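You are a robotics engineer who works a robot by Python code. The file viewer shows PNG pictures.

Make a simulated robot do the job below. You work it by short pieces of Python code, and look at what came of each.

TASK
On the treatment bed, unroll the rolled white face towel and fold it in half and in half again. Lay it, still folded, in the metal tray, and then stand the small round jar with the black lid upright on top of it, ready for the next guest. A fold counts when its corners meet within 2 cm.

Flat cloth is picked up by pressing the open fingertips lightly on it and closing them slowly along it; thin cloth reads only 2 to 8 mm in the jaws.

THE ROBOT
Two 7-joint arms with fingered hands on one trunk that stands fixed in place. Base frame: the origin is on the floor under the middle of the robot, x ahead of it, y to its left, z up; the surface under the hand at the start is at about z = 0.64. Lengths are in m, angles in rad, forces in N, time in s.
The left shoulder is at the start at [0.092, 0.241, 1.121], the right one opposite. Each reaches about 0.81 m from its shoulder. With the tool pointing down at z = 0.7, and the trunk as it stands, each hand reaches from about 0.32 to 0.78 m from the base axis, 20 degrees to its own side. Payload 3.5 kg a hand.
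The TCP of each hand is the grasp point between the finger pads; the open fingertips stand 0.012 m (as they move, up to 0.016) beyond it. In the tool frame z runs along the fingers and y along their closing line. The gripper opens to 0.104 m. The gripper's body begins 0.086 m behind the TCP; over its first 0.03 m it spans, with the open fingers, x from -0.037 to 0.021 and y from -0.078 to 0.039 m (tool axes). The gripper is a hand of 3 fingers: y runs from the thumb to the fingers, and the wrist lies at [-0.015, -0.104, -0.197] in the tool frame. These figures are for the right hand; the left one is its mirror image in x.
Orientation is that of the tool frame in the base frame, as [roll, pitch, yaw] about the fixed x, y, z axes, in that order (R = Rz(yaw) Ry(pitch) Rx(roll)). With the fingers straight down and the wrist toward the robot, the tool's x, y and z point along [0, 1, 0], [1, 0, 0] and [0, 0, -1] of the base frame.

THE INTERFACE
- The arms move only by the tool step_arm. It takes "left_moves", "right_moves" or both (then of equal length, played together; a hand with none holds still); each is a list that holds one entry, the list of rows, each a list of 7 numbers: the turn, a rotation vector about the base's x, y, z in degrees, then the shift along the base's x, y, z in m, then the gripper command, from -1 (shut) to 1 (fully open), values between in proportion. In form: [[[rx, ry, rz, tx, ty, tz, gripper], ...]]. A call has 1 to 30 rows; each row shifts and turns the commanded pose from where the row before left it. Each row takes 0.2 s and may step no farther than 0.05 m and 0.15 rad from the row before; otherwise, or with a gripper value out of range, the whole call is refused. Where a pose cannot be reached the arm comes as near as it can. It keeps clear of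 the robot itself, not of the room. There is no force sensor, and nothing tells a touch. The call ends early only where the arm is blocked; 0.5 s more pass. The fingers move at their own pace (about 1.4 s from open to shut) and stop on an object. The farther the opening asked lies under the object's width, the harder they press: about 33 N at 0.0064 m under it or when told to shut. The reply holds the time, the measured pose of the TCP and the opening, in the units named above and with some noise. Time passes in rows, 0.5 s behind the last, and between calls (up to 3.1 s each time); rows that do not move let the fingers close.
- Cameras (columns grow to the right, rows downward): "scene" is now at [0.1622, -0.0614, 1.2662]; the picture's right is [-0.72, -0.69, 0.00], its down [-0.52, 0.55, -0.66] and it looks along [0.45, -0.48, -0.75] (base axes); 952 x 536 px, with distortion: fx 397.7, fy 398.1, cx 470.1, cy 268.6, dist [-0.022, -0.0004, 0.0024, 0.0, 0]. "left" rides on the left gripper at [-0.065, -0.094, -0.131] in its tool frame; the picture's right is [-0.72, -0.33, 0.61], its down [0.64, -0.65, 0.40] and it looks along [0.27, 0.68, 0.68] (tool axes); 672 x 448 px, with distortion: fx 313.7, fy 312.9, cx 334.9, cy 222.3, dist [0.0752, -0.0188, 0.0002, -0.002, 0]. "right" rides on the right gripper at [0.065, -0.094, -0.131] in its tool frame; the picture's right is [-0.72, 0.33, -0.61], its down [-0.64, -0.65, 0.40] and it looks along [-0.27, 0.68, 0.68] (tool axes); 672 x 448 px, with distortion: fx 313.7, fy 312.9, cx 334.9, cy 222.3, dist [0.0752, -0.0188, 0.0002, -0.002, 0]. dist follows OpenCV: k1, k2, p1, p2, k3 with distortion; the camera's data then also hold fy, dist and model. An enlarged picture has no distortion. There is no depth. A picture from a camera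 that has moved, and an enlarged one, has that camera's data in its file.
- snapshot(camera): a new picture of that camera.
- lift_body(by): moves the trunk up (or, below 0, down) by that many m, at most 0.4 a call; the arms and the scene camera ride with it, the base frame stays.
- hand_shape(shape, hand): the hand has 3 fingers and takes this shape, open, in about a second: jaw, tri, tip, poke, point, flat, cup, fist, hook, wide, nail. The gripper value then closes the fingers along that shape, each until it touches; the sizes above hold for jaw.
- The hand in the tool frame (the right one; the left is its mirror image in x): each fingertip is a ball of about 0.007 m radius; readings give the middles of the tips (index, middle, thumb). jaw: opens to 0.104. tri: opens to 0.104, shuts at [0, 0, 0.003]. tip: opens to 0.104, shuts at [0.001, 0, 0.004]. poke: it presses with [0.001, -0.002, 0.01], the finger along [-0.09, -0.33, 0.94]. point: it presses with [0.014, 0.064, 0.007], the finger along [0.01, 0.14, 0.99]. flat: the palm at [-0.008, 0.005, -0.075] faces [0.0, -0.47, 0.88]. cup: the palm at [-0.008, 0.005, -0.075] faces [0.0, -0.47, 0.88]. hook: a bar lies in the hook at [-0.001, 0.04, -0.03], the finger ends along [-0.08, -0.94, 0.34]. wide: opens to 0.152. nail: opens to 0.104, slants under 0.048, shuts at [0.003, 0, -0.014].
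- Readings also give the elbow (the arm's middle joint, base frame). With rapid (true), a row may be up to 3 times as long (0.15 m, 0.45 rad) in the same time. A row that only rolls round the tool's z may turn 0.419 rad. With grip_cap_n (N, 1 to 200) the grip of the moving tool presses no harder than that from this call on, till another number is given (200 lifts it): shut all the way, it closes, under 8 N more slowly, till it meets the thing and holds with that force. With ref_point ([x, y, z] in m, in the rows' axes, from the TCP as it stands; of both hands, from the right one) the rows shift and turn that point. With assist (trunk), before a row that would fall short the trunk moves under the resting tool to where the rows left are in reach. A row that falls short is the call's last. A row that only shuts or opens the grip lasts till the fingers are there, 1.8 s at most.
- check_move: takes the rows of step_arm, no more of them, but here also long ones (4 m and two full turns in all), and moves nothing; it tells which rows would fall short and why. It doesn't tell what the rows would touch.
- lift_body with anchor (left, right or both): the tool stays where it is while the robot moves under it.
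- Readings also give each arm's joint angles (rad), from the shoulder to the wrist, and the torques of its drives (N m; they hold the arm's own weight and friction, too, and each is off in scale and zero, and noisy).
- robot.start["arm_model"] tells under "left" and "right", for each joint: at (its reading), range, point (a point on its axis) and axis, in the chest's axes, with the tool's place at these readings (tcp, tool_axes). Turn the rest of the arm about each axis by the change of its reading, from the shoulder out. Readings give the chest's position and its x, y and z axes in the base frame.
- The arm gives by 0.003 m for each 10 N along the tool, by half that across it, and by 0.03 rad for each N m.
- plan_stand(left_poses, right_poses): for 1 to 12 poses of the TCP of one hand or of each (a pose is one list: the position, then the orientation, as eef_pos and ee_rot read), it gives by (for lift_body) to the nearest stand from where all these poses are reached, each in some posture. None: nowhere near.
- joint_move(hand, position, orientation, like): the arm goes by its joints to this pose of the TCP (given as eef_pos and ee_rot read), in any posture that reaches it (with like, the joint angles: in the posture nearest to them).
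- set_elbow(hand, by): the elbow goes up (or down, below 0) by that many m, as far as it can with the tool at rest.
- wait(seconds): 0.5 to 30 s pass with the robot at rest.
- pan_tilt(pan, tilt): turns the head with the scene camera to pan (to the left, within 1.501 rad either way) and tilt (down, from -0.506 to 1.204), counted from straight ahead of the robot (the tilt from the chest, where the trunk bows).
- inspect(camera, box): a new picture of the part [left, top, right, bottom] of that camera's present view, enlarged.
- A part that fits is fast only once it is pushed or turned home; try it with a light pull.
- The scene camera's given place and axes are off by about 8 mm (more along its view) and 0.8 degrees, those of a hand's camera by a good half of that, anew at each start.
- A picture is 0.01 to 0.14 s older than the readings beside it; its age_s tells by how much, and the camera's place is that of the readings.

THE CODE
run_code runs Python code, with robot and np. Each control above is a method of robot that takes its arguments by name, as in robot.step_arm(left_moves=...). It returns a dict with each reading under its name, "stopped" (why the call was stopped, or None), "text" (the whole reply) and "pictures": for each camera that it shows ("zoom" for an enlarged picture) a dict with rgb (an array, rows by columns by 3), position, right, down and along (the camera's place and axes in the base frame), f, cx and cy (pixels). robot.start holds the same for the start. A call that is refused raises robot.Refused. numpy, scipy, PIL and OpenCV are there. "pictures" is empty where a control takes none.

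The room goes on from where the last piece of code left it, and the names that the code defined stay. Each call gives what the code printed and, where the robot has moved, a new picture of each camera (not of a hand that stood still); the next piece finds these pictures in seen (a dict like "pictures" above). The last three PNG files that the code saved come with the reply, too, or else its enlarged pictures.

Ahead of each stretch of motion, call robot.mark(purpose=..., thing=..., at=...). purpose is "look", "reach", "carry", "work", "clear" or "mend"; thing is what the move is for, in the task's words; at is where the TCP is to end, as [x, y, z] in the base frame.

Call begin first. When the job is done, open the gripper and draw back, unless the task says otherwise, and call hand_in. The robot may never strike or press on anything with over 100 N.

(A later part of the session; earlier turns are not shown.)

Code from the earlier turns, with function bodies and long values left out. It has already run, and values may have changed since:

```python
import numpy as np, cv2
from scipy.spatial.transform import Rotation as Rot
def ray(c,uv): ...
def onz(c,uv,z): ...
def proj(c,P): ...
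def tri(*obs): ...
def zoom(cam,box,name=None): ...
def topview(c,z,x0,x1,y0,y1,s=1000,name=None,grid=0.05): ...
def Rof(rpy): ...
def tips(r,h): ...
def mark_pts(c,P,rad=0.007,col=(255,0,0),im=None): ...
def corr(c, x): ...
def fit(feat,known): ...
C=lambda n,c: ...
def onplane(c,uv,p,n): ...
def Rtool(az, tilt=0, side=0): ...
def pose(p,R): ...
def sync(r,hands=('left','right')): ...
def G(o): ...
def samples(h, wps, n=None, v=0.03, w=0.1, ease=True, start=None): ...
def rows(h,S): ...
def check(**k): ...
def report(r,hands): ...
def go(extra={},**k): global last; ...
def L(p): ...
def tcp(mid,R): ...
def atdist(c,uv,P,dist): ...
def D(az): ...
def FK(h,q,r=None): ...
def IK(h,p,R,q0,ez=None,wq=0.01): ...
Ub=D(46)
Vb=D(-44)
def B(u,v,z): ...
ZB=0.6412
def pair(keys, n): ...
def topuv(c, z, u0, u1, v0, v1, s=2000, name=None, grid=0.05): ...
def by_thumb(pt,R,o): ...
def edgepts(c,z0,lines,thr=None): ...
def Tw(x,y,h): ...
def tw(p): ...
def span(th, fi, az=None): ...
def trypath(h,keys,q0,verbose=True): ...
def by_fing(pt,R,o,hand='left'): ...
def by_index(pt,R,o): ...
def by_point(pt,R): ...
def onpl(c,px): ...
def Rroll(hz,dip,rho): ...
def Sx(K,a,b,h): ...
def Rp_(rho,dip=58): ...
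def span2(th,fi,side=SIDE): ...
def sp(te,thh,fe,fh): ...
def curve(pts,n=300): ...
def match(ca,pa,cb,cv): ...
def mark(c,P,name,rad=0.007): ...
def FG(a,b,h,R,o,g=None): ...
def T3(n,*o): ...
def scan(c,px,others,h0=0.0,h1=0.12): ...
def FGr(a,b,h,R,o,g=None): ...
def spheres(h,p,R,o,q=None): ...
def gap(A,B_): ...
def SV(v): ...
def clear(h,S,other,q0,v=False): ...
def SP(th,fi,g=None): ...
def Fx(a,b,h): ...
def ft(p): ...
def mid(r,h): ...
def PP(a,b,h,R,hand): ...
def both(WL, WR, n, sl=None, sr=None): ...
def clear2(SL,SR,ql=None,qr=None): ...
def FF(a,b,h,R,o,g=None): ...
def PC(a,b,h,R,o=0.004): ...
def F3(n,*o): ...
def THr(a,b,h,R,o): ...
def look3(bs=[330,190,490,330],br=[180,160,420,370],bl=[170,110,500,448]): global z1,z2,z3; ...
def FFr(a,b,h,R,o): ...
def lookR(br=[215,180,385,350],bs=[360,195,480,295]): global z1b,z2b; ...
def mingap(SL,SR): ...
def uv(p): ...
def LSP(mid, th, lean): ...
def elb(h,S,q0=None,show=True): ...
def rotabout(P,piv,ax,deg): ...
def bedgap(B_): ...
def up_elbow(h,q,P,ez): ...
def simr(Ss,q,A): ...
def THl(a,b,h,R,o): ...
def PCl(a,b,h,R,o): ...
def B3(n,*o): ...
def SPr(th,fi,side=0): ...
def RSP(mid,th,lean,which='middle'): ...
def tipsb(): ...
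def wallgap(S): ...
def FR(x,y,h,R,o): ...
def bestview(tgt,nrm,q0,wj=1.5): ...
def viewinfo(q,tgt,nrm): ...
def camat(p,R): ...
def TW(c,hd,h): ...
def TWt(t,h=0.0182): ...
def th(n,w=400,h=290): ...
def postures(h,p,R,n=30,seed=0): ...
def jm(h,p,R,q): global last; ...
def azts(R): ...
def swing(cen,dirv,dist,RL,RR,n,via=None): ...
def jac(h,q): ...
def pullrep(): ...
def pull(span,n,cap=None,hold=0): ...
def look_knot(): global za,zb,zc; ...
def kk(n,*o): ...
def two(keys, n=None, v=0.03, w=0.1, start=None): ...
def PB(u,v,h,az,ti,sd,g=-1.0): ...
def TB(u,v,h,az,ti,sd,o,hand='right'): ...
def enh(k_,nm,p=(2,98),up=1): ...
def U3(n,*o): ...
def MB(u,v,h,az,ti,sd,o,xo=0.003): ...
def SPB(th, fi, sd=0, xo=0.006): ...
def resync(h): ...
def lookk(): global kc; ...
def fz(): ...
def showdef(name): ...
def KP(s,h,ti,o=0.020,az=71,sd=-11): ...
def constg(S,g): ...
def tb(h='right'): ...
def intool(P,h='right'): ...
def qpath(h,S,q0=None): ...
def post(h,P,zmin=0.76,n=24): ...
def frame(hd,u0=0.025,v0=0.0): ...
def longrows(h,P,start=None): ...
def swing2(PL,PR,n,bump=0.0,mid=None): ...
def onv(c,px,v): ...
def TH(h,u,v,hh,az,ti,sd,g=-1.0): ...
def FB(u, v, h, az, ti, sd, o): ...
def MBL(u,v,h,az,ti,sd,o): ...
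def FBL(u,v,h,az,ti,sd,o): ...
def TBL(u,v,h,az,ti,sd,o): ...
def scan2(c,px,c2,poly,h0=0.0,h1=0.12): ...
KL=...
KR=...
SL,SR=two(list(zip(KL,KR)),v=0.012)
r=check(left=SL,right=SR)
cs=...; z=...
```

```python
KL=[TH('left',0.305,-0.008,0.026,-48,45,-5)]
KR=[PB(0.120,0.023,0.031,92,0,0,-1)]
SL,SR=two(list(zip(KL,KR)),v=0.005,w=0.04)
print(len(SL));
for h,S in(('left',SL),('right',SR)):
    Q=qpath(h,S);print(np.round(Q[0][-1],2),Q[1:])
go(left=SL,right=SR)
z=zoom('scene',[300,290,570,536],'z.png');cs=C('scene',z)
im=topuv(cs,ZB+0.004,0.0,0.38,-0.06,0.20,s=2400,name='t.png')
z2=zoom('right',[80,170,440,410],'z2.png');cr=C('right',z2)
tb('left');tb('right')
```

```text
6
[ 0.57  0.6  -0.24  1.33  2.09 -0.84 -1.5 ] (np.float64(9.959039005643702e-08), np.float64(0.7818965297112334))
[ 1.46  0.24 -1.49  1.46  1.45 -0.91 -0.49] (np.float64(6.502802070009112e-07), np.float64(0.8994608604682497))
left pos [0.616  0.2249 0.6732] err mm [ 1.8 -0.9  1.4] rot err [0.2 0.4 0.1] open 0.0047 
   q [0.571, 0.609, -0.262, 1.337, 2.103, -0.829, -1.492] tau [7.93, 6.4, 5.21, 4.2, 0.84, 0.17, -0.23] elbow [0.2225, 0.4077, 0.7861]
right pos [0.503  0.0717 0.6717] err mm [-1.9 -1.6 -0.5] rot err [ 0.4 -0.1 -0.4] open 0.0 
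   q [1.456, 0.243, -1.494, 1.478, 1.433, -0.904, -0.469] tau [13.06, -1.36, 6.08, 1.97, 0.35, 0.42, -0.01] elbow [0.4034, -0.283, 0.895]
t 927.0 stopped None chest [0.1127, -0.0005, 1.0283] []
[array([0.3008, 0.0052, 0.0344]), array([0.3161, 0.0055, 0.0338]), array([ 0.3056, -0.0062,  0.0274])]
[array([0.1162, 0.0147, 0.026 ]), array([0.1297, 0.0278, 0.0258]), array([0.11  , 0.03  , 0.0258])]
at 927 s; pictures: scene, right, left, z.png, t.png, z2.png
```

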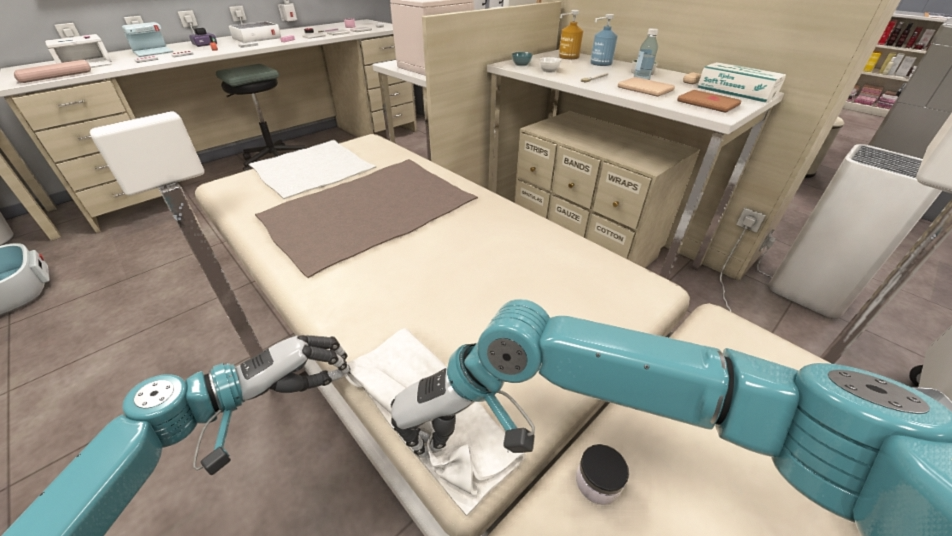

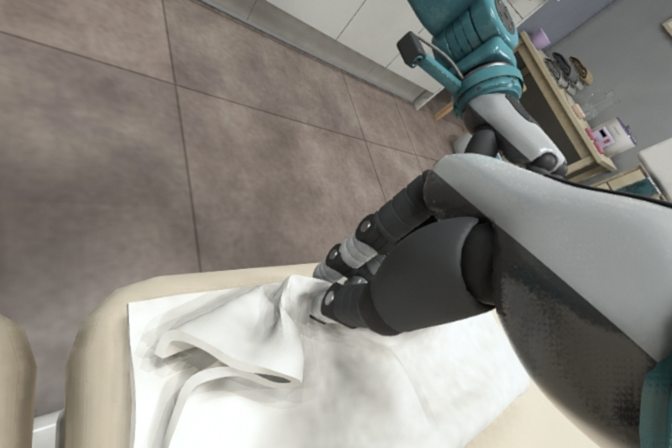

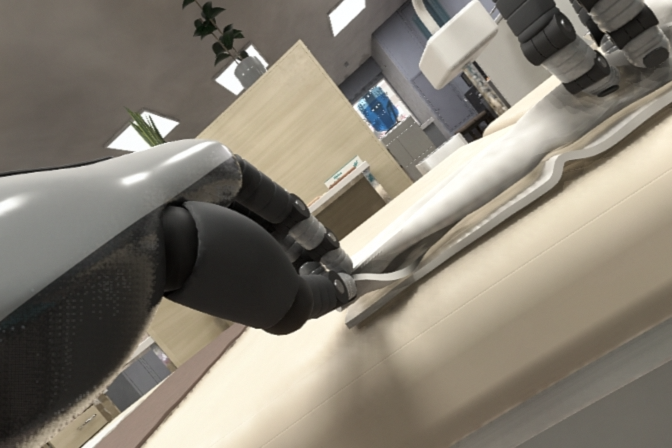

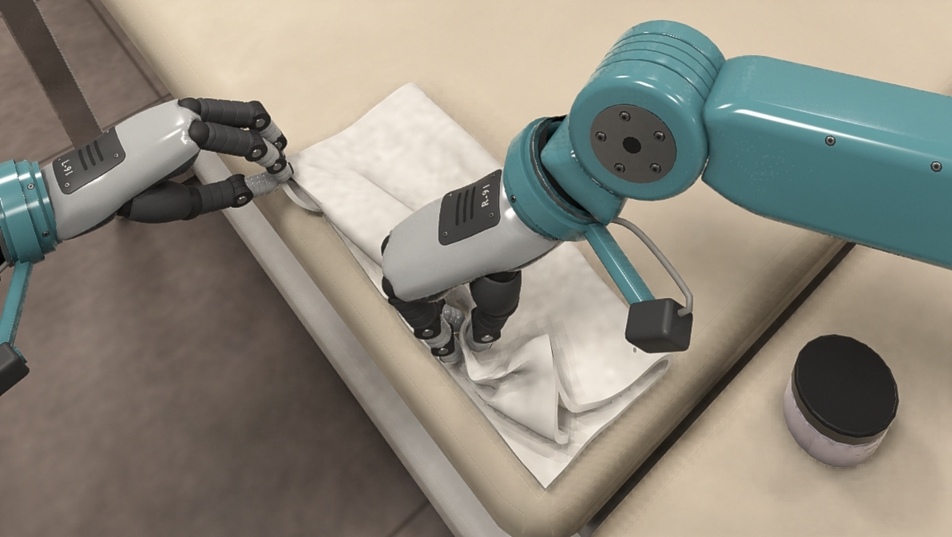

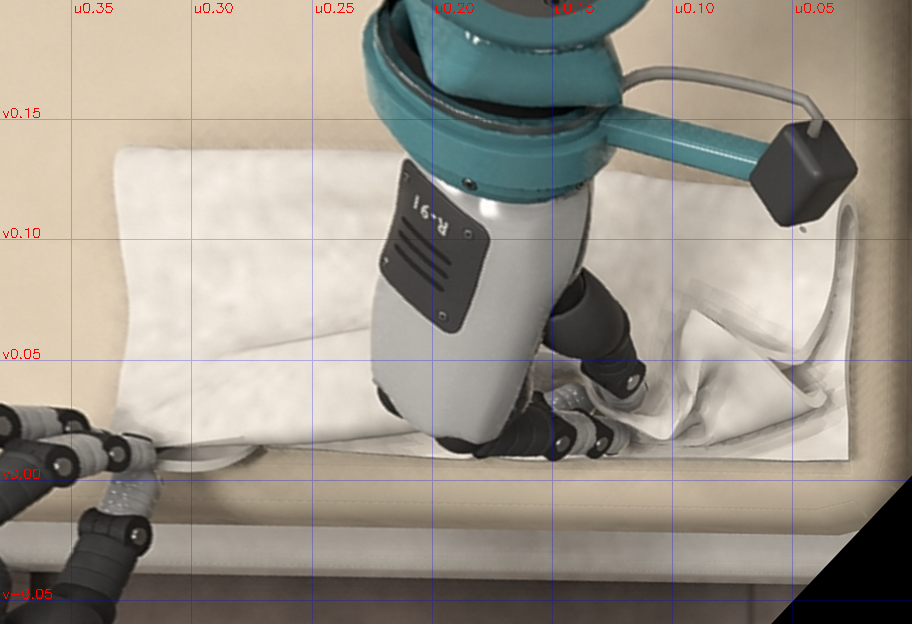

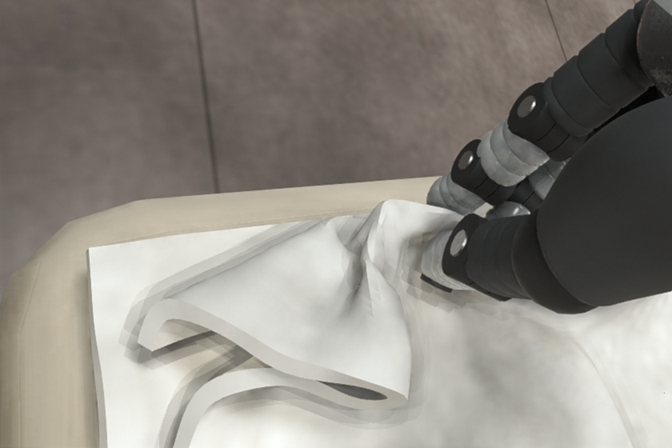

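```python
z4=zoom('left',[300,230,460,350],'z4.png');cl=C('left',z4)
z5=zoom('scene',[400,430,510,530],'z5.png');cs5=C('scene',z5)
z6=zoom('scene',[325,335,405,405],'z6.png');cs6=C('scene',z6)
print(uv(onz(cs,(544,488),ZB+0.002)),uv(onz(cr,(88,248),ZB+0.002)))
```

```text
[0.0274 0.0086 0.002 ] [0.0279 0.0084 0.002 ]
at 927 s; pictures: z4.png, z5.png, z6.png
```

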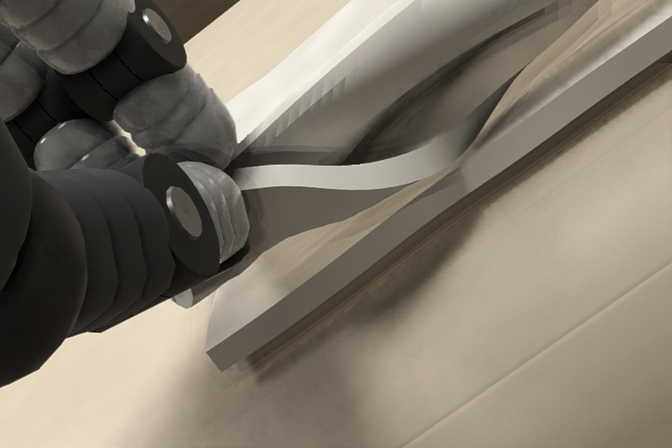

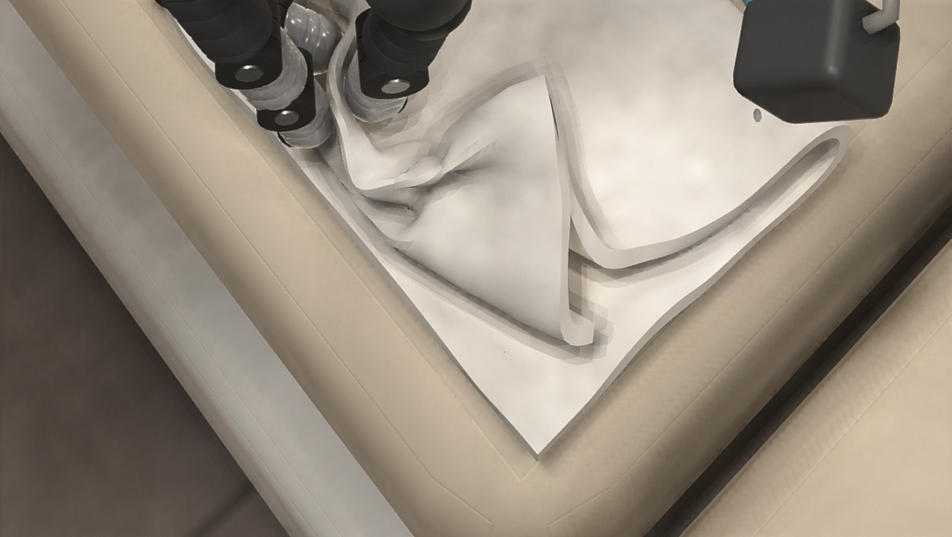

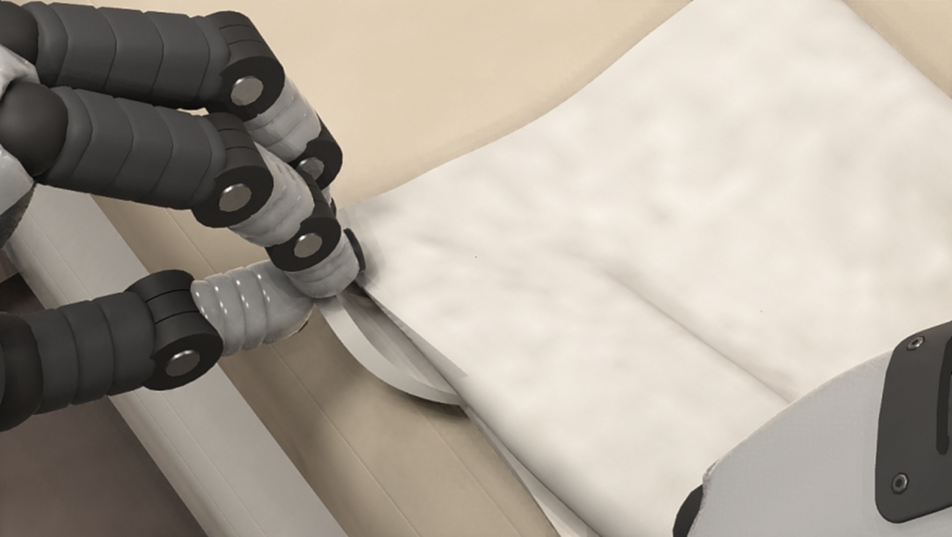

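```python
R0=Rtool(90,0,0)
Rl=Rot.from_rotvec(np.radians(22)*Ub-np.radians(15)*Vb).as_matrix()@R0
def RP(u,v,h,R): return (B(u,v,ZB+h)-R@np.array([0,0,0.0045]),R,-1.0)
KL=[TH('left',0.307,0.012,0.056,-48,55,-5)]
KR=[RP(0.120,0.026,0.052,Rl)]
SL,SR=two(list(zip(KL,KR)),v=0.006,w=0.07)
print(len(SL));
for h,S in(('left',SL),('right',SR)):
    Q=qpath(h,S);print(np.round(Q[0][-1],2),Q[1:])
mingap(SL,SR)
r=check(left=SL,right=SR)
if 'every row' in r['text']:
    robot.mark(purpose='mend',thing='white face towel (tucked top edge)',at=list(SR[-1][0]))
    go(left=SL,right=SR)
    z=zoom('scene',[300,290,570,536],'z.png');cs=C('scene',z)
    z4=zoom('left',[290,0,672,380],'z4.png')
    z2=zoom('right',[80,170,440,410],'z2.png');cr=C('right',z2)
    tb('left');tb('right')
```

```text
9
[ 0.59  0.51 -0.17  1.27  2.21 -0.92 -1.64] (np.float64(2.0528934518820462e-07), np.float64(0.7739696093639702))
[ 1.43  0.09 -1.31  0.98  1.89 -1.24 -0.74] (np.float64(9.475338540629341e-07), np.float64(0.8947445839664896))
gap 0.115 jar 0.133
every row is in reach
left fingertips at the last pose, as now bent (base frame): [[0.63, 0.205, 0.708], [0.643, 0.215, 0.707], [0.627, 0.215, 0.698]]
right fingertips at the last pose, as now bent (base frame): [[0.498, 0.076, 0.695], [0.515, 0.076, 0.687], [0.504, 0.06, 0.691]]
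left pos [0.6298 0.2137 0.7032] err mm [ 0.3 -0.2  0.8] rot err [0.1 0.3 0.1] open 0.0046 
   q [0.593, 0.508, -0.169, 1.271, 2.197, -0.915, -1.628] tau [8.79, 5.63, 4.23, 4.6, 0.93, 0.03, -0.23] elbow [0.2307, 0.3842, 0.7751]
right pos [0.5072 0.0696 0.6968] err mm [-1.8 -1.3 -0.4] rot err [-0.2  0.  -0.4] open 0.0 
   q [1.44, 0.101, -1.333, 1.005, 1.913, -1.216, -0.724] tau [15.03, -1.63, 5.07, 2.63, 0.66, 0.08, 0.07] elbow [0.4069, -0.2425, 0.8944]
t 929.2 stopped None chest [0.1127, -0.0005, 1.0283] []
[array([0.3024, 0.0223, 0.0658]), array([0.3175, 0.0229, 0.0658]), array([0.3071, 0.0128, 0.0574])]
[array([0.1171, 0.0181, 0.0548]), array([0.129 , 0.03  , 0.0463]), array([0.1106, 0.0328, 0.0499])]
at 929 s; pictures: scene, right, left, z.png, z4.png, z2.png
```

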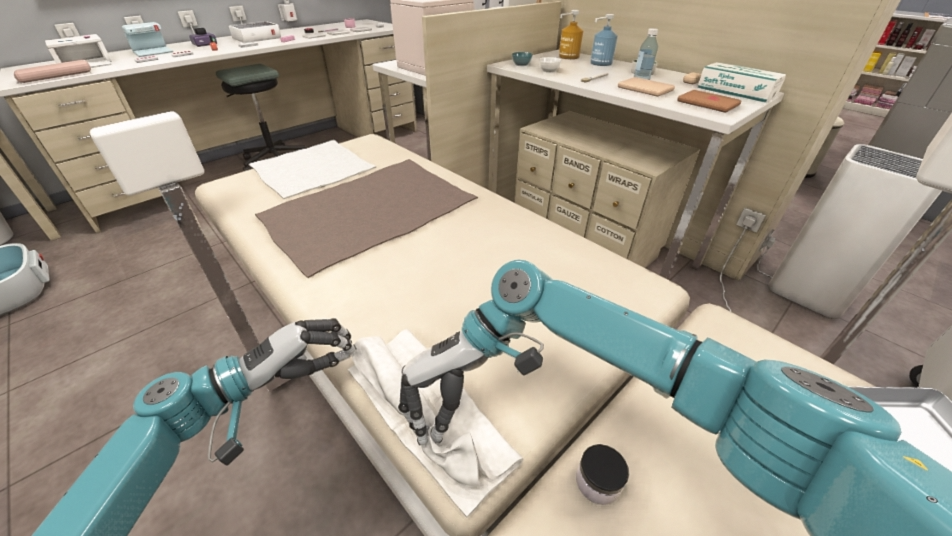

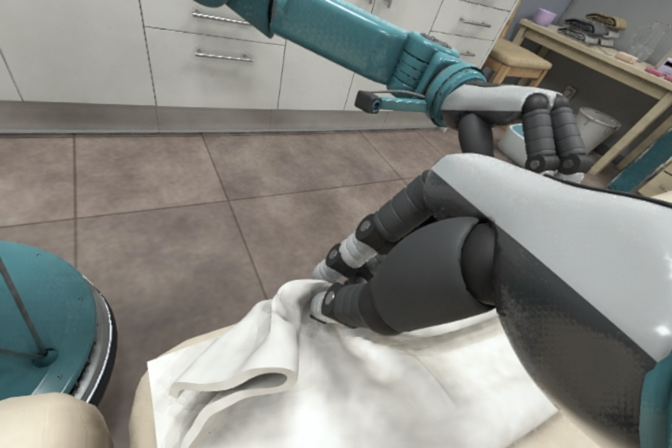

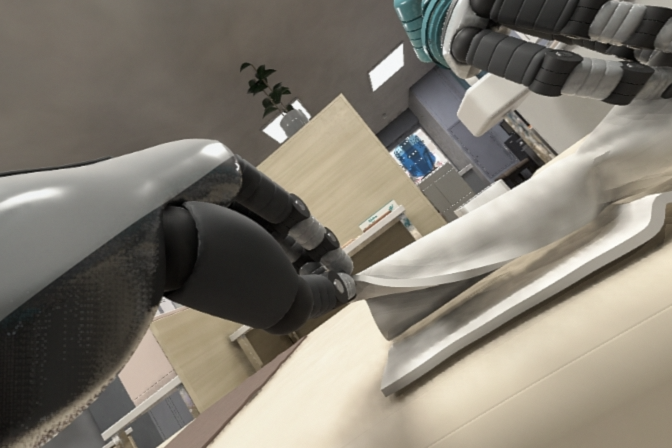

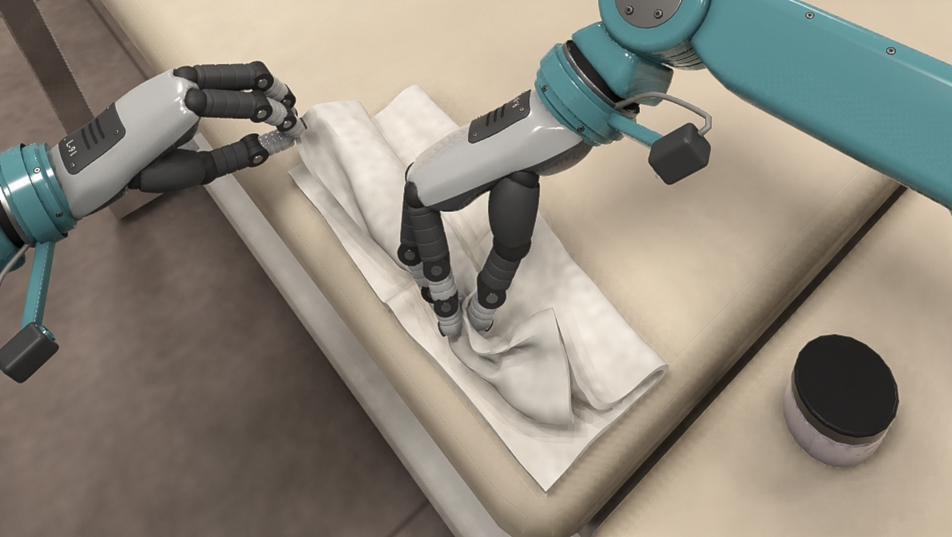

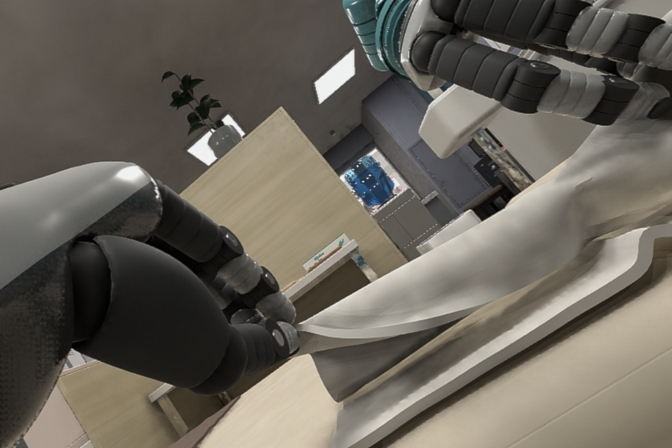

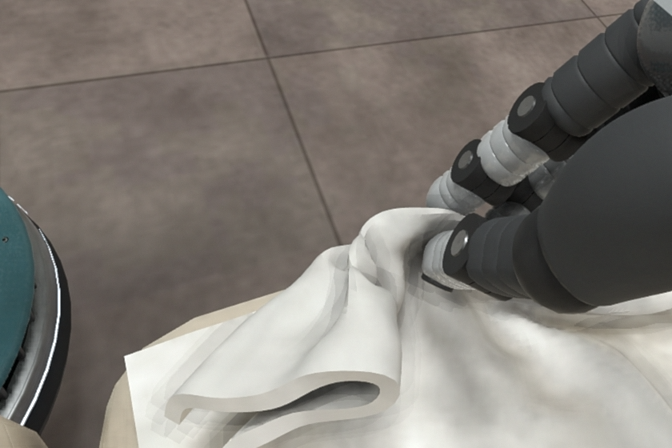

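```python
cl=C('left',z4)
for px in [(470,313),(520,292),(560,268),(590,240),(640,224)]:
    print(px,uv(onz(cl,px,ZB+0.008)).round(3),uv(onz(cl,px,ZB+0.014)).round(3))
print(uv(onz(cl,(335,445),ZB+0.004)).round(3),uv(onz(cs,(289,173),ZB+0.002)).round(4),uv(onz(cs,(546,490),ZB+0.002)).round(4))
print(uv(np.array(cl['position'])))
z7=zoom('left',[460,120,672,300],'z7.png')
z5=zoom('scene',[385,385,515,525],'z5.png')
```

```text
(470, 313) [0.231 0.058 0.008] [0.235 0.033 0.014]
(520, 292) [0.211 0.038 0.008] [0.217 0.016 0.014]
(560, 268) [0.193 0.034 0.008] [0.202 0.012 0.014]
(590, 240) [0.172 0.044 0.008] [0.183 0.021 0.014]
(640, 224) [0.164 0.022 0.008] [0.176 0.001 0.014]
[0.318 0.018 0.004] [0.3206 0.0148 0.002 ] [0.026  0.0087 0.002 ]
[ 0.2657 -0.1547  0.0592]
at 929 s; pictures: z7.png, z5.png
```

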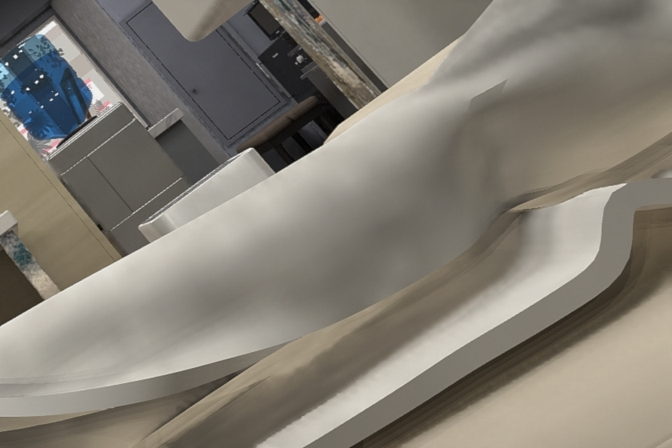

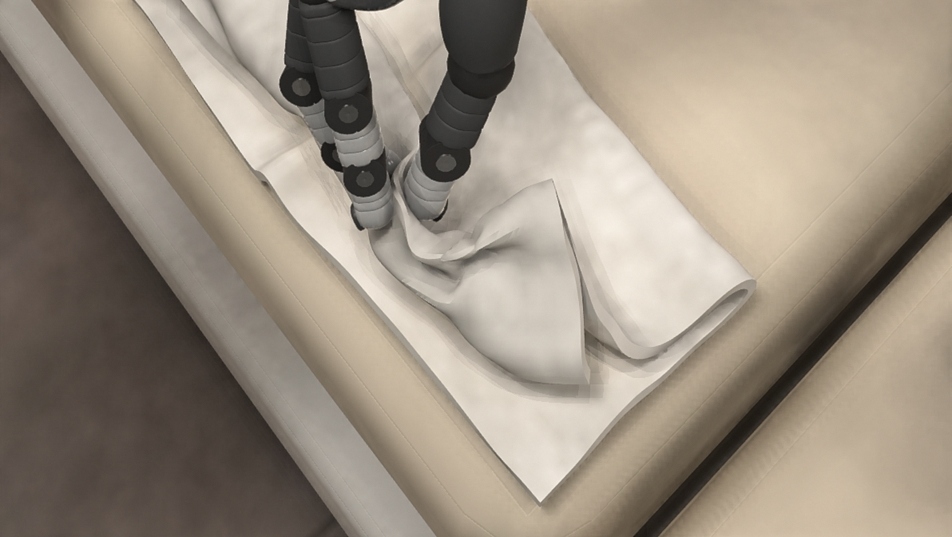

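```python
Rh=Rot.from_rotvec(np.radians(12)*Ub-np.radians(8)*Vb).as_matrix()@Rtool(92,0,0)
KL=[TH('left',0.307,0.038,0.045,-48,50,-5),TH('left',0.307,0.055,0.024,-48,45,-5)]
KR=[RP(0.120,0.058,0.042,Rh),RP(0.120,0.080,0.020,Rtool(94,0,0))]
SL,SR=two(list(zip(KL,KR)),v=0.008,w=0.07)
print(len(SL));
for h,S in(('left',SL),('right',SR)):
    Q=qpath(h,S);print(np.round(Q[0][-1],2),Q[1:])
mingap(SL,SR)
go(left=SL,right=SR)
z=zoom('scene',[300,290,570,536],'z.png');cs=C('scene',z)
z4=zoom('left',[290,0,672,380],'z4.png')
z2=zoom('right',[80,130,440,370],'z2.png');cr=C('right',z2)
tb('left');tb('right')
```

```text
10
[ 0.74  0.48 -0.34  1.16  2.04 -0.82 -1.52] (np.float64(1.7189279755973162e-07), np.float64(0.7738652084505031))
[ 1.46  0.27 -1.44  1.31  1.59 -0.97 -0.76] (np.float64(5.430359029135547e-07), np.float64(0.8983061672780868))
gap 0.116 jar 0.099
left pos [0.6608 0.1822 0.6708] err mm [ 0.3 -1.5  1.5] rot err [-0.1  0.1 -0.1] open 0.0046 
   q [0.742, 0.478, -0.333, 1.168, 2.028, -0.82, -1.497] tau [10.36, 4.72, 4.36, 4.59, 0.84, 0.14, -0.21] elbow [0.2688, 0.3708, 0.7841]
right pos [0.5439 0.0338 0.6659] err mm [-2.   0.1  0.2] rot err [ 0.2 -0.2 -0.2] open 0.0 
   q [1.459, 0.279, -1.443, 1.333, 1.592, -0.958, -0.745] tau [13.16, 0.5, 4.42, 1.06, -0.17, 0.15, -0.02] elbow [0.4049, -0.2983, 0.8966]
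t 931.6 stopped None chest [0.1128, -0.0001, 1.028] []
[array([0.3012, 0.067 , 0.0321]), array([0.3163, 0.0677, 0.0322]), array([0.3061, 0.0563, 0.0255])]
[array([0.117 , 0.0705, 0.0202]), array([0.131 , 0.0831, 0.02  ]), array([0.112 , 0.0879, 0.0197])]
at 932 s; pictures: scene, right, left, z.png, z4.png, z2.png
```

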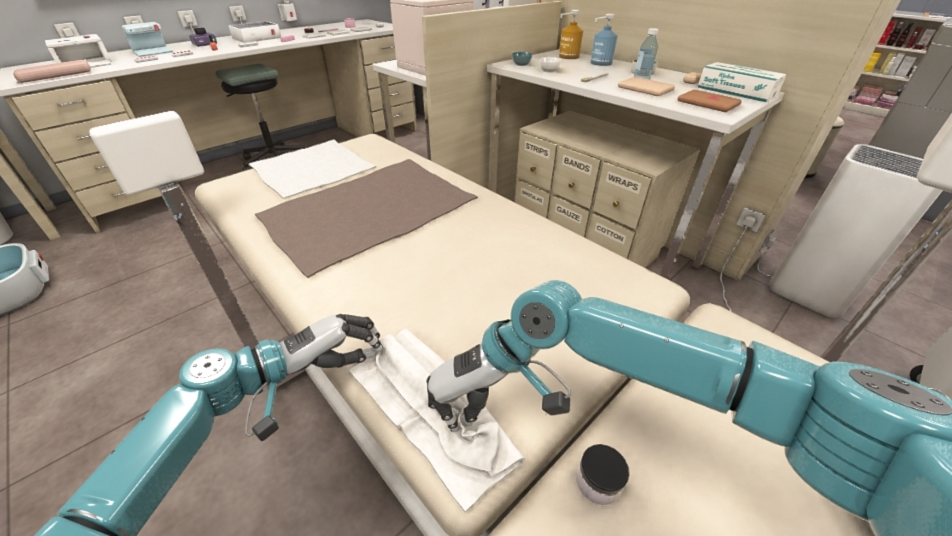

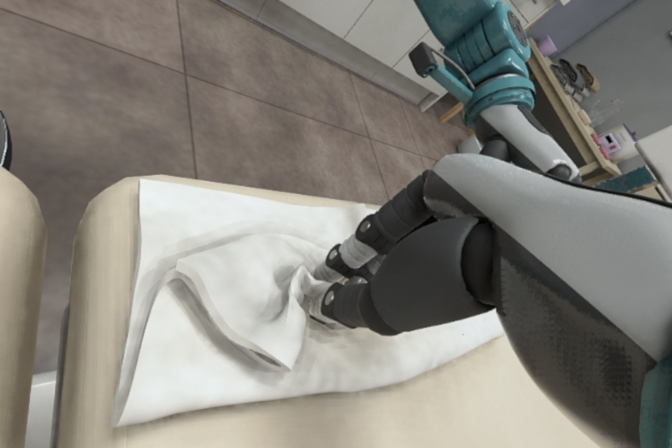

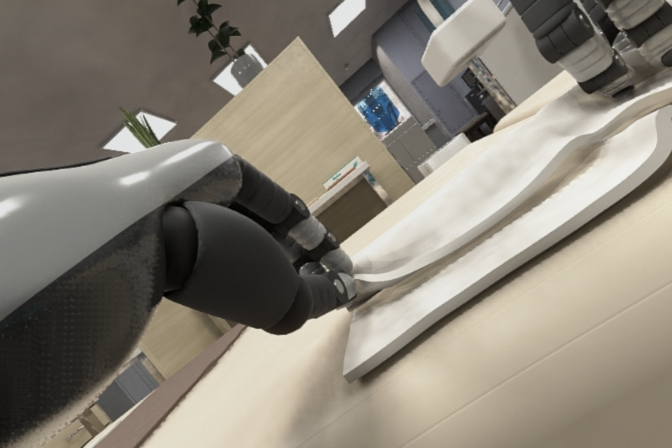

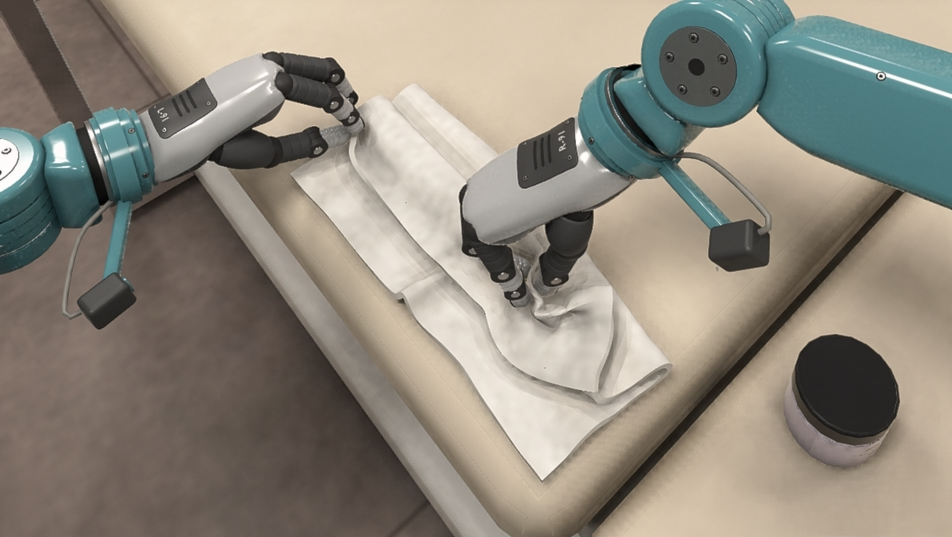

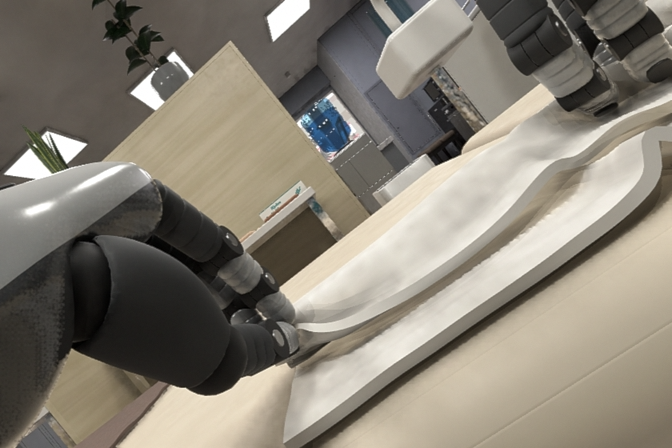

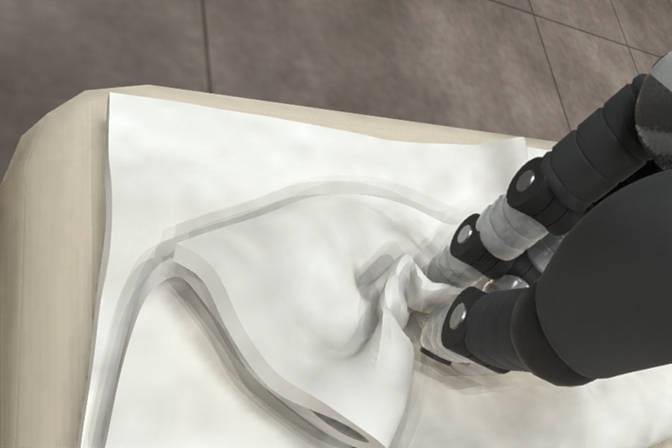

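```python
KL=[TH('left',0.307,0.054,0.0078,-48,45,-5),TH('left',0.308,0.028,0.0078,-48,45,-5)]
KR=[RP(0.120,0.079,0.0205,Rtool(94,0,0)),RP(0.119,0.055,0.0205,Rtool(94,0,0))]
SL=samples('left',KL[:1],n=4);SR=samples('right',KR[:1],n=4)
SL+=samples('left',KL[1:],n=6,start=SL[-1]);SR+=samples('right',KR[1:],n=6,start=SR[-1])
robot.mark(purpose='work',thing='white face towel (slide to the bed edge)',at=list(SL[-1][0]))
go(left=SL,right=SR)
z=zoom('scene',[300,290,570,536],'z.png');cs=C('scene',z)
im=topuv(cs,ZB+0.002,0.0,0.38,-0.06,0.20,s=2400,name='t.png')
tb('left');tb('right')
```

```text
left pos [0.6409 0.2036 0.6548] err mm [-0.9  0.4  1.7] rot err [-0.2 -0.  -0. ] open 0.0042 
   q [0.682, 0.511, -0.312, 1.164, 2.094, -0.848, -1.573] tau [7.83, 5.61, 4.03, 3.32, 0.45, -0.02, -0.33] elbow [0.2486, 0.3775, 0.7806]
right pos [0.5257 0.048  0.666 ] err mm [-1.5 -2.4 -0.2] rot err [ 0.1 -0.2 -0.2] open 0.0 
   q [1.454, 0.264, -1.464, 1.389, 1.538, -0.939, -0.656] tau [12.23, -2.09, 4.84, 2.25, 0.31, 0.26, 0.07] elbow [0.4064, -0.2937, 0.8972]
t 933.8 stopped None chest [0.1118, -0.0011, 1.0273] []
[array([0.3019, 0.0369, 0.0174]), array([0.3179, 0.0385, 0.0162]), array([0.3076, 0.0271, 0.0095])]
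[array([0.1146, 0.0476, 0.0203]), array([0.1286, 0.0601, 0.02  ]), array([0.1096, 0.065 , 0.0198])]
at 934 s; pictures: scene, right, left, z.png, t.png
```

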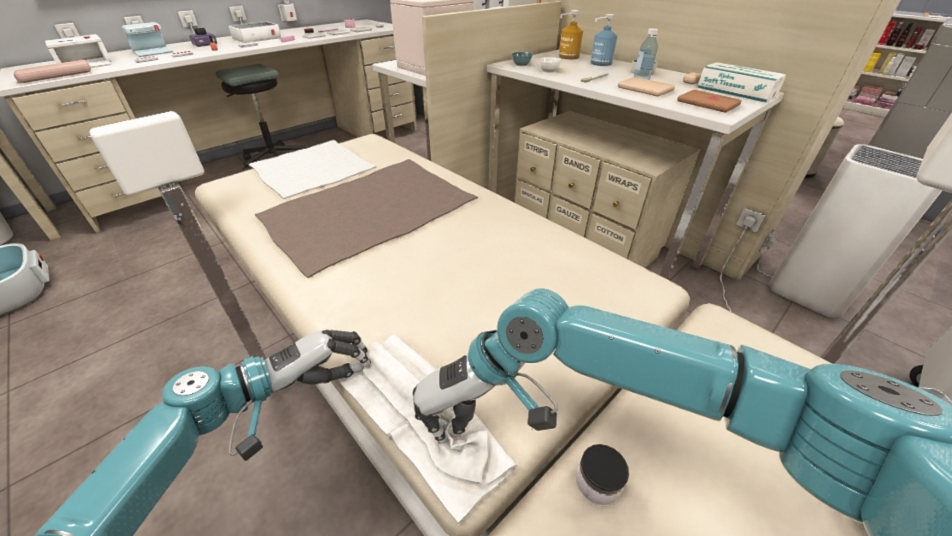

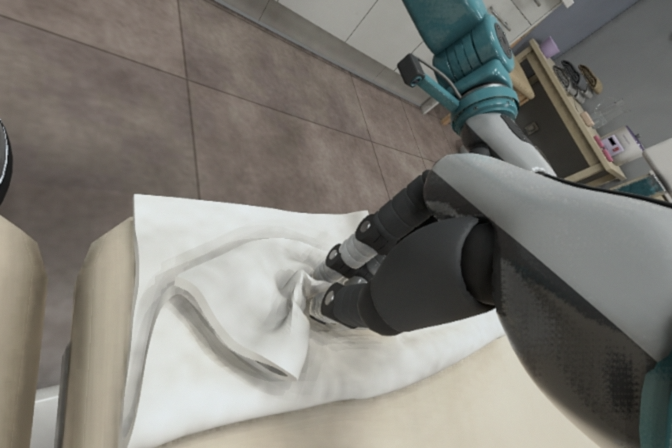

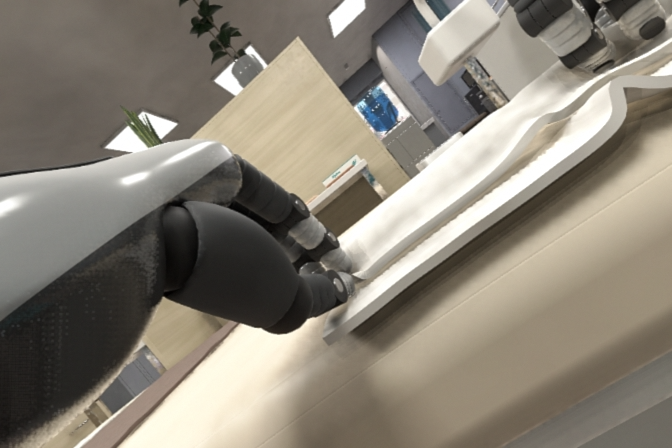

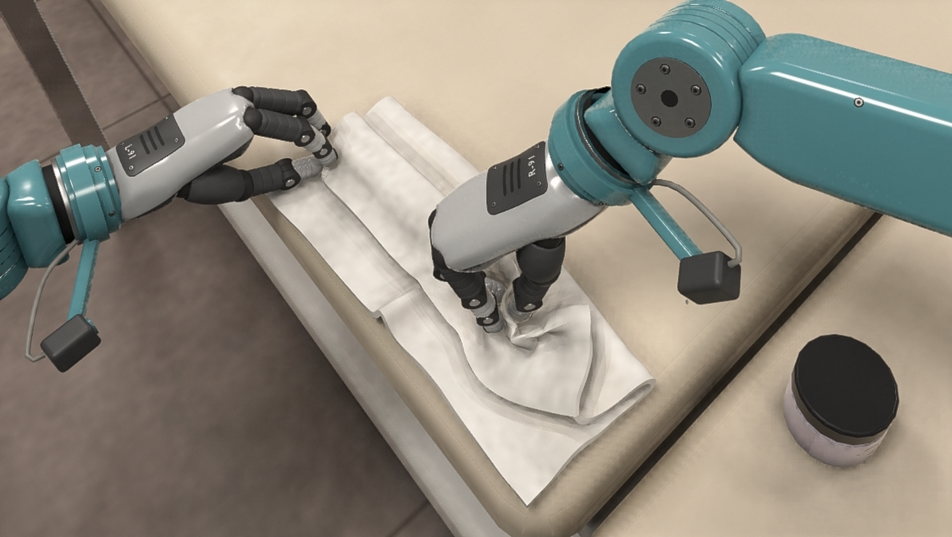

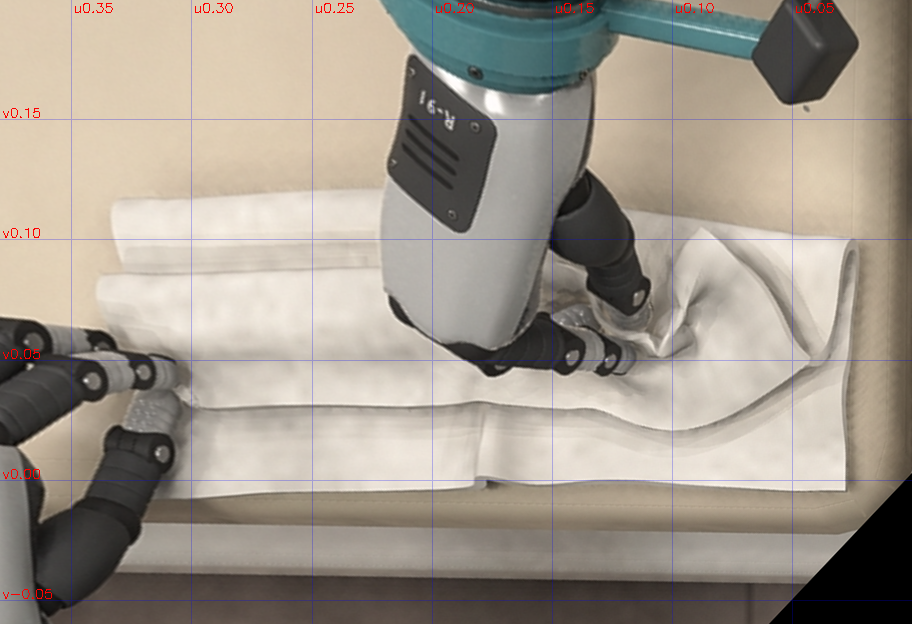

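```python
Rh=Rot.from_rotvec(np.radians(4)*Ub-np.radians(8)*Vb).as_matrix()@Rtool(90,0,0)
SL=samples('left',[TH('left',0.308,0.021,0.0078,-48,45,-5)],n=3);SR=samples('right',[RP(0.119,0.048,0.0205,Rtool(94,0,0))],n=3)
KL=[TH('left',0.307,0.019,0.018,-48,45,-5),TH('left',0.306,-0.016,0.018,-48,48,-5)]
KR=[RP(0.119,0.045,0.026,Rtool(93,0,0)),RP(0.117,0.008,0.023,Rh)]
a,b=two(list(zip(KL,KR)),v=0.006,w=0.05,start=(SL[-1],SR[-1]))
SL+=a;SR+=b
robot.mark(purpose='work',thing='white face towel (first fold)',at=list(SL[-1][0]))
go(left=SL,right=SR)
z=zoom('scene',[300,290,570,536],'z.png');cs=C('scene',z)
im=topuv(cs,ZB+0.004,0.0,0.38,-0.06,0.20,s=2400,name='t.png')
z2=zoom('right',[60,160,420,400],'z2.png');cr=C('right',z2)
tb('left');tb('right')
```

```text
left pos [0.6085 0.2311 0.6643] err mm [-0.1 -1.4  0.8] rot err [0.2 0.2 0.1] open 0.0042 
   q [0.541, 0.572, -0.202, 1.285, 2.157, -0.892, -1.6] tau [8.26, 6.28, 4.66, 4.46, 0.94, -0.03, -0.21] elbow [0.2169, 0.3979, 0.7772]
right pos [0.4902 0.0811 0.6683] err mm [-2.5 -0.7 -0.3] rot err [ 0.  -0.1 -0.1] open 0.0 
   q [1.459, 0.162, -1.48, 1.358, 1.536, -1.005, -0.454] tau [13.96, -2.59, 5.84, 2.07, 0.42, 0.4, 0.06] elbow [0.4048, -0.2613, 0.8985]
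t 936.9 stopped None chest [0.1121, -0.001, 1.0272] []
[array([ 0.2995, -0.0054,  0.0259]), array([ 0.3152, -0.0041,  0.0261]), array([ 0.3049, -0.0151,  0.0188])]
[array([ 0.1137, -0.0013,  0.0234]), array([0.1266, 0.012 , 0.0203]), array([0.1071, 0.015 , 0.0225])]
at 937 s; pictures: scene, right, left, z.png, t.png, z2.png
```

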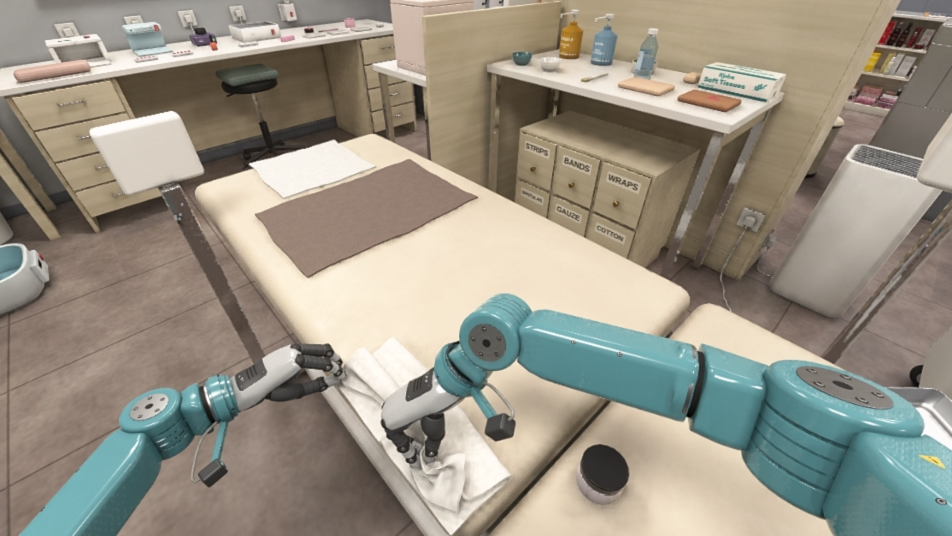

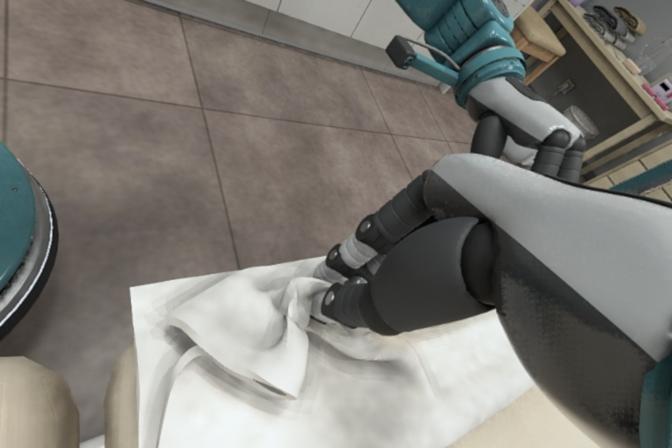

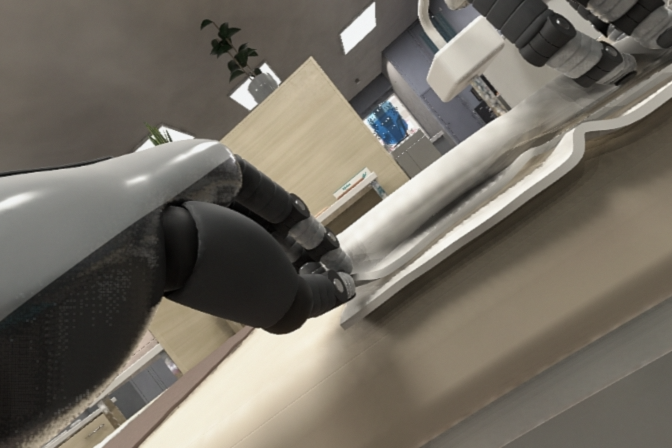

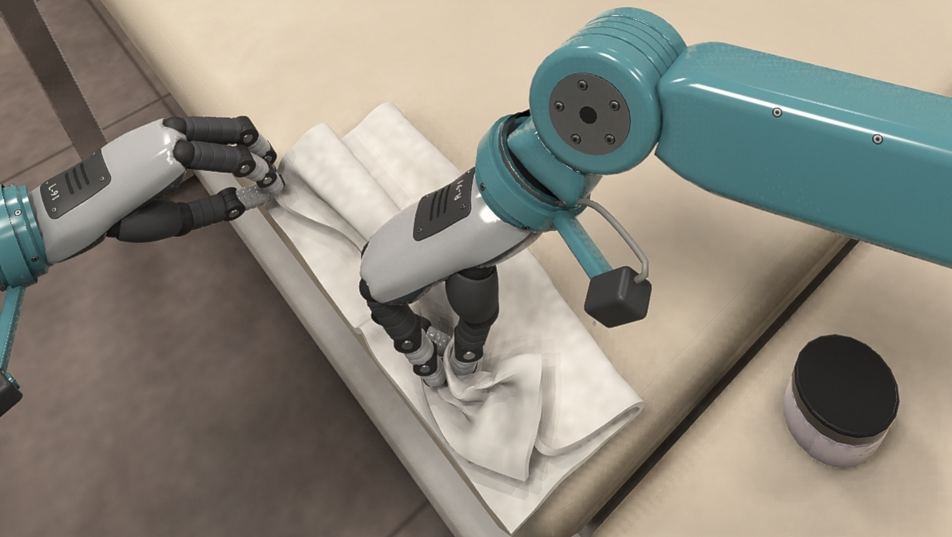

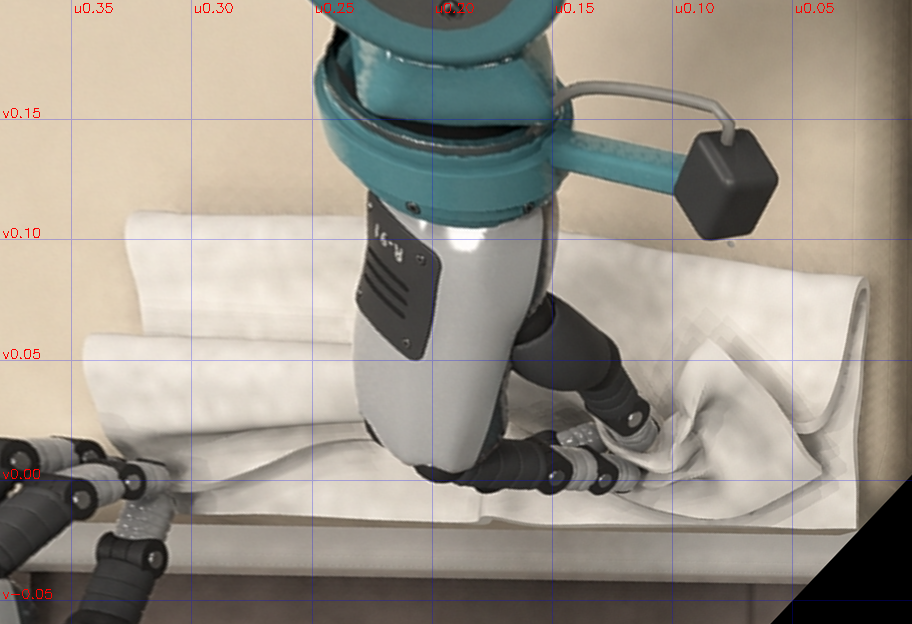

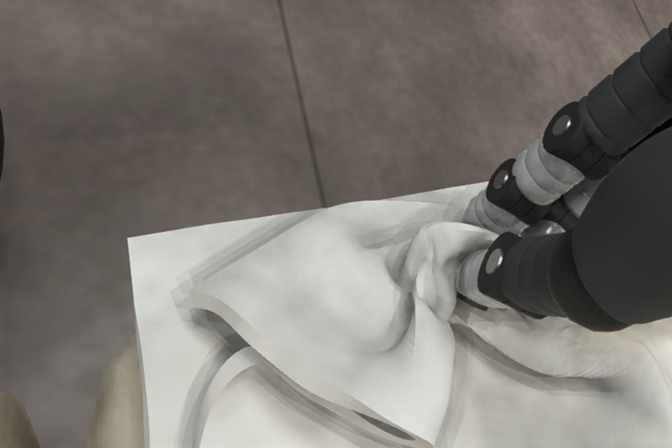

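```python
KL=[TH('left',0.305,0.022,0.062,-47,42,-5),TH('left',0.288,0.078,0.115,-42,34,-5),TH('left',0.265,0.124,0.143,-36,26,-5)]
KR=[RP(0.115,0.014,0.034,Rtool(92,0,0)),RP(0.118,0.024,0.048,Rtool(95,0,0)),RP(0.120,0.033,0.057,Rtool(97,0,0))]
SL,SR=two(list(zip(KL,KR)),v=0.016,w=0.07)
print(len(SL),[round(float(np.linalg.norm(a[0]+a[1]@np.array([0,0,0.004])-b[0]-b[1]@np.array([0,0,0.0045]))),3) for a,b in zip(SL,SR)])
for h,S in(('left',SL),('right',SR)):
    Q=qpath(h,S);print(np.round(Q[0][-1],2),Q[1:])
mingap(SL,SR)
r=check(left=SL,right=SR)
if 'every row' in r['text']:
    robot.mark(purpose='mend',thing='white face towel (slack in the top ply)',at=list(SL[-1][0]))
    go(left=SL,right=SR)
    z=zoom('scene',[300,270,580,536],'z.png');cs=C('scene',z)
    im=topuv(cs,ZB+0.002,0.0,0.38,-0.06,0.20,s=2400,name='t.png')
    tb('left');tb('right')
```

```text
15 [0.19, 0.19, 0.191, 0.192, 0.193, 0.194, 0.194, 0.193, 0.193, 0.193, 0.194, 0.194, 0.195, 0.195, 0.195]
[ 1.07  0.55 -0.68  1.64  0.95 -0.81  0.01] (np.float64(1.98711778486724e-06), np.float64(0.7777583967120569))
[ 1.51  0.23 -1.44  1.44  1.55 -1.01 -0.61] (np.float64(4.4508151974607955e-07), np.float64(0.8984165294833176))
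gap 0.044 jar 0.139
every row is in reach
left fingertips at the last pose, as now bent (base frame): [[0.686, 0.096, 0.789], [0.695, 0.108, 0.788], [0.679, 0.106, 0.785]]
right fingertips at the last pose, as now bent (base frame): [[0.502, 0.069, 0.697], [0.521, 0.072, 0.697], [0.512, 0.054, 0.697]]
left pos [0.6816 0.1058 0.7894] err mm [-0.7  0.3  2.3] rot err [-0.   0.1 -0. ] open 0.0042 
   q [1.122, 0.597, -0.775, 1.646, 0.963, -0.759, 0.08] tau [12.36, 2.18, 6.61, 2.92, 0.14, 0.91, -0.28] elbow [0.3334, 0.3933, 0.8555]
right pos [0.5088 0.0648 0.7028] err mm [-3.3 -1.6  0.1] rot err [ 0.3 -0.1 -0.3] open 0.0 
   q [1.513, 0.248, -1.456, 1.468, 1.552, -0.988, -0.593] tau [13.59, -1.77, 6.14, 1.51, 0.37, 0.38, -0.01] elbow [0.4131, -0.2844, 0.9133]
t 940.2 stopped None chest [0.1122, -0.001, 1.0271] []
[array([0.2617, 0.1358, 0.1482]), array([0.2773, 0.1339, 0.1482]), array([0.2647, 0.1237, 0.1453])]
[array([0.1145, 0.0238, 0.0571]), array([0.1291, 0.0357, 0.0568]), array([0.1099, 0.0397, 0.0566])]
at 940 s; pictures: scene, right, left, z.png, t.png
```

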